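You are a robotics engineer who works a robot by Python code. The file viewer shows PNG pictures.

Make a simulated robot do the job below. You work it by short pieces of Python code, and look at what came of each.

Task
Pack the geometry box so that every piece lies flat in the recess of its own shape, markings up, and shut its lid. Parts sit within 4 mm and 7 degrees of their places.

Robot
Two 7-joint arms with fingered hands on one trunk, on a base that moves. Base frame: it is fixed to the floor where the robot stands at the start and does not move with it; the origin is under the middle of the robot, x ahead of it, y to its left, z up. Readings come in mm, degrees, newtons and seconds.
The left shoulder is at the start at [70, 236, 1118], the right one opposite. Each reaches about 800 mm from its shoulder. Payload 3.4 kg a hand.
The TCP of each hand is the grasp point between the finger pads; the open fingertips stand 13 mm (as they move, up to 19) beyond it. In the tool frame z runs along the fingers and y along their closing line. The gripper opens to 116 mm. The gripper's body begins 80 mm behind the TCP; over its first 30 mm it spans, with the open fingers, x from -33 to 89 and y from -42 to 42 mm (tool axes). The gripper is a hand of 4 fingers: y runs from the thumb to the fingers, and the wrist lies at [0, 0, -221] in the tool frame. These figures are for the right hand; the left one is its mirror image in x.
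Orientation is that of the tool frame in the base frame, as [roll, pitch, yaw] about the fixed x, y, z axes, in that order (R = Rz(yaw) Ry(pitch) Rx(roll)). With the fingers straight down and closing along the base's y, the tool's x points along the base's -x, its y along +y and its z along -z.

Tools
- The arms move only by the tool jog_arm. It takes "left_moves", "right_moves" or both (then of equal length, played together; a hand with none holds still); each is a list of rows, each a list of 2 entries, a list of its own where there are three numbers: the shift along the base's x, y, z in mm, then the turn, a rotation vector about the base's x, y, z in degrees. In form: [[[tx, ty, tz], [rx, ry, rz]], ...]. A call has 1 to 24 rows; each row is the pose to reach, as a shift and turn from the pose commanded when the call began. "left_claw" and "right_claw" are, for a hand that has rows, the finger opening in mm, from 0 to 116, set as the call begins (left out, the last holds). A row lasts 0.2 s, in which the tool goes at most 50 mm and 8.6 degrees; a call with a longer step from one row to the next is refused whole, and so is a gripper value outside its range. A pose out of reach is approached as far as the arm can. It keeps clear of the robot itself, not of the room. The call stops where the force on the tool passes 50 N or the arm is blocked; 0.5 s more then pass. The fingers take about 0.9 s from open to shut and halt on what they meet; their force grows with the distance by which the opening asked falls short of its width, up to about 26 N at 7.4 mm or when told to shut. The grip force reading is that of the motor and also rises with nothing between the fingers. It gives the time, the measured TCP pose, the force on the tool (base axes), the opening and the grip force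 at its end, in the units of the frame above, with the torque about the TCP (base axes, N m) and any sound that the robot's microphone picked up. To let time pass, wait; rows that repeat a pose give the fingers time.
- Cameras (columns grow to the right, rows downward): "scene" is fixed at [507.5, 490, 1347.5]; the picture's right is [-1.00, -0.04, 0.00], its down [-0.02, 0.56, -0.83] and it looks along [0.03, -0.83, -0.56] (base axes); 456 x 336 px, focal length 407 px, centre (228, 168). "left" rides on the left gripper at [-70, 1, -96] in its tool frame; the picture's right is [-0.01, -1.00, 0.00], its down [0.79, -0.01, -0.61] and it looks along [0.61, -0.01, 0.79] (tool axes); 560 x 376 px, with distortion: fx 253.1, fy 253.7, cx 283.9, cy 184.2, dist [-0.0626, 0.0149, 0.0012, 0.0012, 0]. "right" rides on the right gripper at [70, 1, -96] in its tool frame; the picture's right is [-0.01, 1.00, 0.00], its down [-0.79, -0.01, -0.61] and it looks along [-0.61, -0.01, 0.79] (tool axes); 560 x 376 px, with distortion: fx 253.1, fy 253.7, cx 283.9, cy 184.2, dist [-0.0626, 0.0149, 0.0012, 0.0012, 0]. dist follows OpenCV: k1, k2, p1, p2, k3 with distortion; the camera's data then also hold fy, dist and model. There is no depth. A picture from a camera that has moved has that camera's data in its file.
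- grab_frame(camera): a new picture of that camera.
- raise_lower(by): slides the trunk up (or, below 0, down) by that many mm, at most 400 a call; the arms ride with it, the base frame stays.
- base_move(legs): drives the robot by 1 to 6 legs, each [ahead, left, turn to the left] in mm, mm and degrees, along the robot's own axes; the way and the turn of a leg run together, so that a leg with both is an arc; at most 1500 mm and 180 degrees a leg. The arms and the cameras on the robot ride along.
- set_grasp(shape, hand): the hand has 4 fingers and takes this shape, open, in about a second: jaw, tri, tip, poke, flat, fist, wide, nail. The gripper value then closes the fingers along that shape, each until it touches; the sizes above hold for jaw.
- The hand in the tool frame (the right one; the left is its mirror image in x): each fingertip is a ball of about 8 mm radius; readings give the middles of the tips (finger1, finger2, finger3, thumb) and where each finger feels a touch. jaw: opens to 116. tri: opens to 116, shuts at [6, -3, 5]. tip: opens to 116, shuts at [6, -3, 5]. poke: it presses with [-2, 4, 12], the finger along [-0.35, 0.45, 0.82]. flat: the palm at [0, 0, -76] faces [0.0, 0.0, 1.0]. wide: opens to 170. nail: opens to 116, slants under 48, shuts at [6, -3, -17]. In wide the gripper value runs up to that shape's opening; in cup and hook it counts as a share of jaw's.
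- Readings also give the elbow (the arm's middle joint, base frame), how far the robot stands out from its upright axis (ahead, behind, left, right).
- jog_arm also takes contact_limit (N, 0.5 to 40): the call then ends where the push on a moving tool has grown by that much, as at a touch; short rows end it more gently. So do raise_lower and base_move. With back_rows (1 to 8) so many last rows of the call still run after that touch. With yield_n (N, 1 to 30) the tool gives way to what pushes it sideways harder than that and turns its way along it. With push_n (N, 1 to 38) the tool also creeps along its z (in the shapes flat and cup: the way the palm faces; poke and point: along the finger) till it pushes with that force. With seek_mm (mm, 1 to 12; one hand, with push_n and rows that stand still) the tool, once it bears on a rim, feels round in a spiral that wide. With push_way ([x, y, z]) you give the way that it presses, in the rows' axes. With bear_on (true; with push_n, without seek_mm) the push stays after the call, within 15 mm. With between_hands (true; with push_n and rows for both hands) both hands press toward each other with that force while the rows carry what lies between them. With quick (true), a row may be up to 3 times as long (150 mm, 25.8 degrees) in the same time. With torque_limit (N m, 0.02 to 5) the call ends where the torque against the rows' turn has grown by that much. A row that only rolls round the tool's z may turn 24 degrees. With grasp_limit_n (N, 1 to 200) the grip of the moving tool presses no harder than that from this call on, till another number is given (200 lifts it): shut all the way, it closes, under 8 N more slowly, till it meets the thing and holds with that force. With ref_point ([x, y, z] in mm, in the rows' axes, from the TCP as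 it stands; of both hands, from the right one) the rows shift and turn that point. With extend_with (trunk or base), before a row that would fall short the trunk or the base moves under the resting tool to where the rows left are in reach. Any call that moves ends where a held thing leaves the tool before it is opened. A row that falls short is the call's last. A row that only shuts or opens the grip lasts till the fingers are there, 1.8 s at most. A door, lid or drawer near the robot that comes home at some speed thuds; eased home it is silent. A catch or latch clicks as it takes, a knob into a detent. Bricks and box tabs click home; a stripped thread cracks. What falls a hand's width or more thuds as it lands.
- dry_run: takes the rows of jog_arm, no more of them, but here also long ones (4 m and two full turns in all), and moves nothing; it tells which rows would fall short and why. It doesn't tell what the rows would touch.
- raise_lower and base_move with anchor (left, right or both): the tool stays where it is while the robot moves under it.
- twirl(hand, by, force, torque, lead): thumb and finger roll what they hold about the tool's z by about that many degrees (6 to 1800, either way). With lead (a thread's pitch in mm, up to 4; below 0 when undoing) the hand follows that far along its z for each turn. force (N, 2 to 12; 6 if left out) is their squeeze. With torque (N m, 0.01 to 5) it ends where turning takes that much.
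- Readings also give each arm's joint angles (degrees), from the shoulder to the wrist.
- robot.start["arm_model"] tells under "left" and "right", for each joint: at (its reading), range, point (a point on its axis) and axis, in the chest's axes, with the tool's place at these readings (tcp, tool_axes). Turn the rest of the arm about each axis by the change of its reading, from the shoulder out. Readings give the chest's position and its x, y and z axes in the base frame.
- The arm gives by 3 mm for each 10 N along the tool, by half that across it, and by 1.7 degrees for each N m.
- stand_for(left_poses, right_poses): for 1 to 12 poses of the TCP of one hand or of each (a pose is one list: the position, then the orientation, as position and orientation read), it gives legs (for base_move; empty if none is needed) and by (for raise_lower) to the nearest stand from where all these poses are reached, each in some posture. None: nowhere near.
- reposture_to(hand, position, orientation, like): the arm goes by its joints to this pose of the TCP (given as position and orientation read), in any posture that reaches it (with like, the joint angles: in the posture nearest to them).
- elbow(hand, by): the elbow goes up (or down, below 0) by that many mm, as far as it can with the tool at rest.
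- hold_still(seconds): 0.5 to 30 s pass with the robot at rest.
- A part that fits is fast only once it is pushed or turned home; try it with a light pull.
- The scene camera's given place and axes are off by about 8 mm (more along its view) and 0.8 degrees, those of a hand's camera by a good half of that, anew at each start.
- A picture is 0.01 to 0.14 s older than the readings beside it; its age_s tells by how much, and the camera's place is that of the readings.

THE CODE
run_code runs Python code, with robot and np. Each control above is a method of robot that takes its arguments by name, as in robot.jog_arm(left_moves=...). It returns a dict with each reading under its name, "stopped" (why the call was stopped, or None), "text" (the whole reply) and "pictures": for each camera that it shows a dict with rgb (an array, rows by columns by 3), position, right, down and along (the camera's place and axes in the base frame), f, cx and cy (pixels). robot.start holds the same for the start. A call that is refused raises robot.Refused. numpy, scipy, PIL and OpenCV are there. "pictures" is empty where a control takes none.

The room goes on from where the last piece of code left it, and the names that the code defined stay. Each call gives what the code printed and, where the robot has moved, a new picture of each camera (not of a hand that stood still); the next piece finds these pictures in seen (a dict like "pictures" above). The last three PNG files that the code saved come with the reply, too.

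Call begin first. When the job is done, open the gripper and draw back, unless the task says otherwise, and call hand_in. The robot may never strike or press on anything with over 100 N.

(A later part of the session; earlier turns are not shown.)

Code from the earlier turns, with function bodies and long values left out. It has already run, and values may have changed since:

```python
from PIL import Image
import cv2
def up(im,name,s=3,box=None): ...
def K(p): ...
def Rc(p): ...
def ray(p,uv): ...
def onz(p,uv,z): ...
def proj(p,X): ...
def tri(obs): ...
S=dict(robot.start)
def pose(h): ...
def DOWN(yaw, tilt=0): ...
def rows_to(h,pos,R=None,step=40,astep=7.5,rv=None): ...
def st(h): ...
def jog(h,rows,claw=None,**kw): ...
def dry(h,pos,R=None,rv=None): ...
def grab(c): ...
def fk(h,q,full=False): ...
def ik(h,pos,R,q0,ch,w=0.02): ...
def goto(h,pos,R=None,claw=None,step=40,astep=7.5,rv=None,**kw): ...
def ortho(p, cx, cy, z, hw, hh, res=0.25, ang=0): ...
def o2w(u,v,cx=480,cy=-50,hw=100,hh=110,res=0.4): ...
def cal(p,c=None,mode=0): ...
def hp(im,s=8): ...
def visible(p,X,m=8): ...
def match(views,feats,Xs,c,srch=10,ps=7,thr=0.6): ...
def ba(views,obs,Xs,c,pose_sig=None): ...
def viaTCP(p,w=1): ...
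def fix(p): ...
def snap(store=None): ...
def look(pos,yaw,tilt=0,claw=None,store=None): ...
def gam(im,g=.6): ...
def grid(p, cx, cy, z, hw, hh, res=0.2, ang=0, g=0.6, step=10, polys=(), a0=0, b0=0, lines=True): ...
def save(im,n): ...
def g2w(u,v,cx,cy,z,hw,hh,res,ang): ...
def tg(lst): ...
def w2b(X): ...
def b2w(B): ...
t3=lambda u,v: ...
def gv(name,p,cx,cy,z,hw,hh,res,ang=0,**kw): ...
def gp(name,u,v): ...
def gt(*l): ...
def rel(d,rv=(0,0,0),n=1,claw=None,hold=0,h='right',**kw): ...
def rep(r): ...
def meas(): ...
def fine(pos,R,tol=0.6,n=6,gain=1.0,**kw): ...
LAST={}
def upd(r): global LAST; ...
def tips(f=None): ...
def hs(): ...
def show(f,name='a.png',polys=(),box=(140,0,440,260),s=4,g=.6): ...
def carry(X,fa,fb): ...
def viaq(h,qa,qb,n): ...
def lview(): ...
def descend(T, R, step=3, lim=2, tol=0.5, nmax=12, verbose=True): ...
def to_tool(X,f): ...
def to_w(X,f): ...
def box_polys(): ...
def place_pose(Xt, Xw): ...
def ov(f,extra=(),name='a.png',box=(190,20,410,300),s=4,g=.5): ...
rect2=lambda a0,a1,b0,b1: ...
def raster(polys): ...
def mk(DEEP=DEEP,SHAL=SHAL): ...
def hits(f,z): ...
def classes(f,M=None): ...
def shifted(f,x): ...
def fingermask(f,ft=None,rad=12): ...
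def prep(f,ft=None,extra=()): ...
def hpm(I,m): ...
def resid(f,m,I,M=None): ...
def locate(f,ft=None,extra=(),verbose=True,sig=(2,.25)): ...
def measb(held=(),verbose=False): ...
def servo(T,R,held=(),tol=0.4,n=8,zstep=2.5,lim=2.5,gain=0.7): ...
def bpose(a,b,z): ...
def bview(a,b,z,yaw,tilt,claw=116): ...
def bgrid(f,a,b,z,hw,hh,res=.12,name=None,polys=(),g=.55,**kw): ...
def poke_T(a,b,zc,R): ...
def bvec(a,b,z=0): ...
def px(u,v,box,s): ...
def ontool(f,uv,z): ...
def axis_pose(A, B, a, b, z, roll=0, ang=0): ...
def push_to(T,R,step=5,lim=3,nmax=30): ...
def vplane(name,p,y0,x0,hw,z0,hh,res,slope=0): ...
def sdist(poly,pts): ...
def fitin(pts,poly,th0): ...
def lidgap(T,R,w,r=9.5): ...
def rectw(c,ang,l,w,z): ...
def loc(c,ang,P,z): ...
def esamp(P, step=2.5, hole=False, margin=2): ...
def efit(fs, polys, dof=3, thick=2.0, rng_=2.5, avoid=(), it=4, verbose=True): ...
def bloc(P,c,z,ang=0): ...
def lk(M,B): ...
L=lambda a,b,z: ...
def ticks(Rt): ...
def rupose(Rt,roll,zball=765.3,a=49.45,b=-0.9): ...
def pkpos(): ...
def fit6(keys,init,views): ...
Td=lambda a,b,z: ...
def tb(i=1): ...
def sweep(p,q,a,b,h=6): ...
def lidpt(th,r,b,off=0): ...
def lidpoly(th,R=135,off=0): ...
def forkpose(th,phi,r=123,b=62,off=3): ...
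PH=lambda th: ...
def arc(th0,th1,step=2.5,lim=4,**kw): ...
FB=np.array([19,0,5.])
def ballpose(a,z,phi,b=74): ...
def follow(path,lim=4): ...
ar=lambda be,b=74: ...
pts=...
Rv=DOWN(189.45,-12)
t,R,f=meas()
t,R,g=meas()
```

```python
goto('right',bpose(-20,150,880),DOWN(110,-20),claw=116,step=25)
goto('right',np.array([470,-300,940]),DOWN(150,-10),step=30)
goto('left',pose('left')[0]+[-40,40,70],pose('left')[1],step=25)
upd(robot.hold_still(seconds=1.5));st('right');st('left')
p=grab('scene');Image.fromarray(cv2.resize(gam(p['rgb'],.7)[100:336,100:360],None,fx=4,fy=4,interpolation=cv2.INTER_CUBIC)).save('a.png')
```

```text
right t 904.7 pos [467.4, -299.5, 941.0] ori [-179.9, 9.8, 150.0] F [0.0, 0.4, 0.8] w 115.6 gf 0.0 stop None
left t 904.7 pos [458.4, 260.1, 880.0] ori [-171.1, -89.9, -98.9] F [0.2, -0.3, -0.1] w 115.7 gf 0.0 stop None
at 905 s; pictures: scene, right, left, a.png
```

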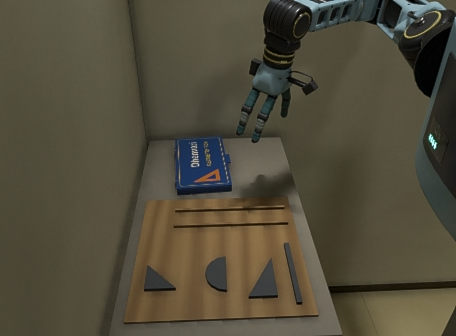

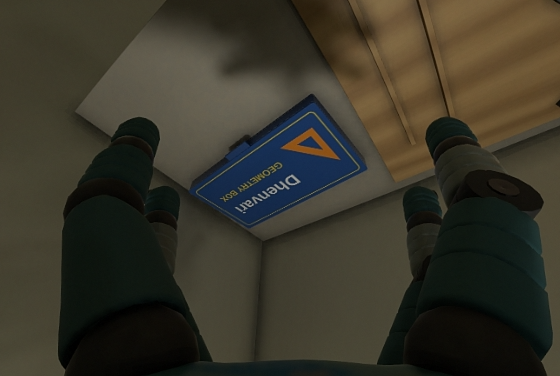

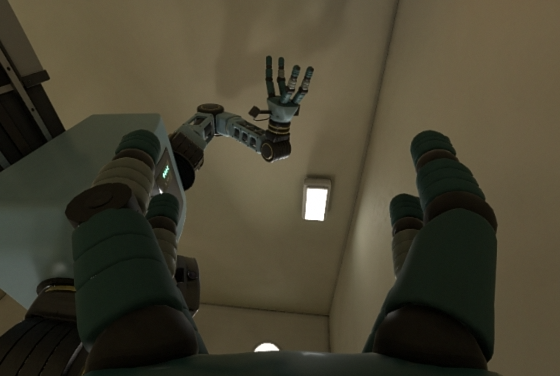

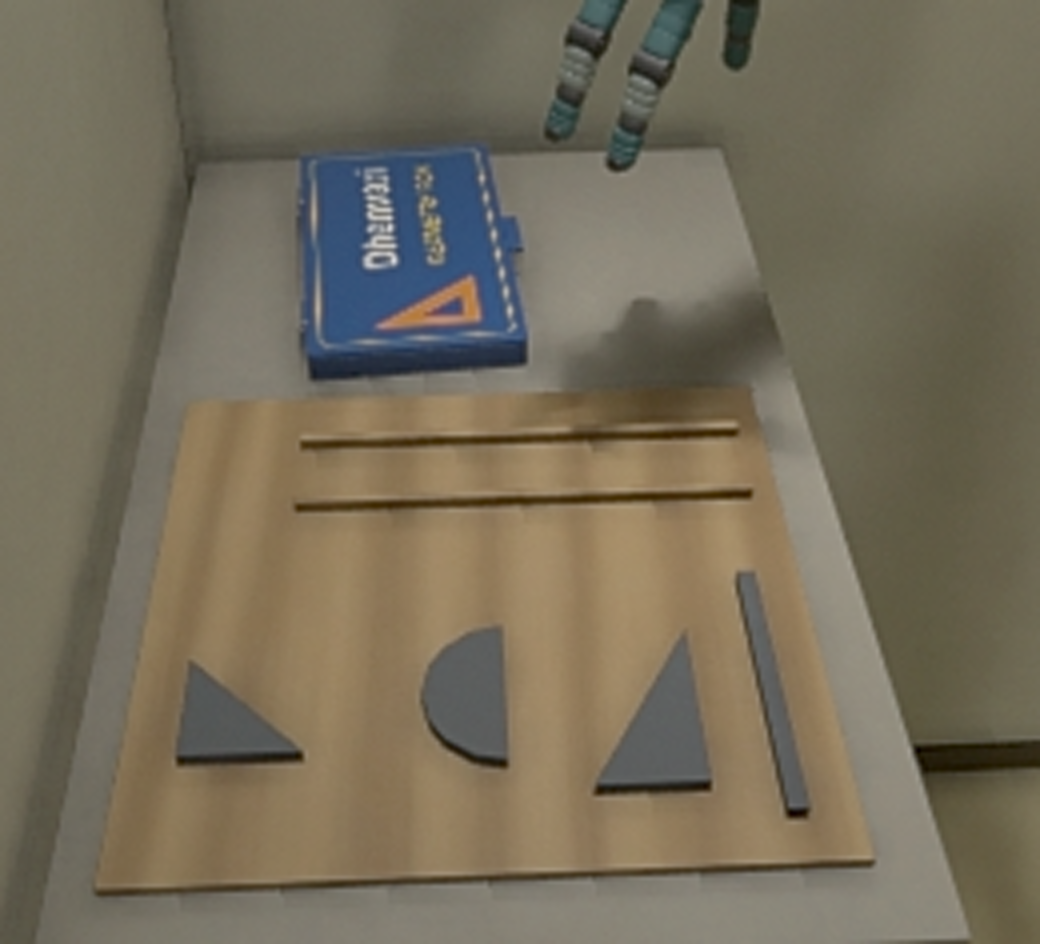

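Request:
hand_in()

```text
Handed in.
```

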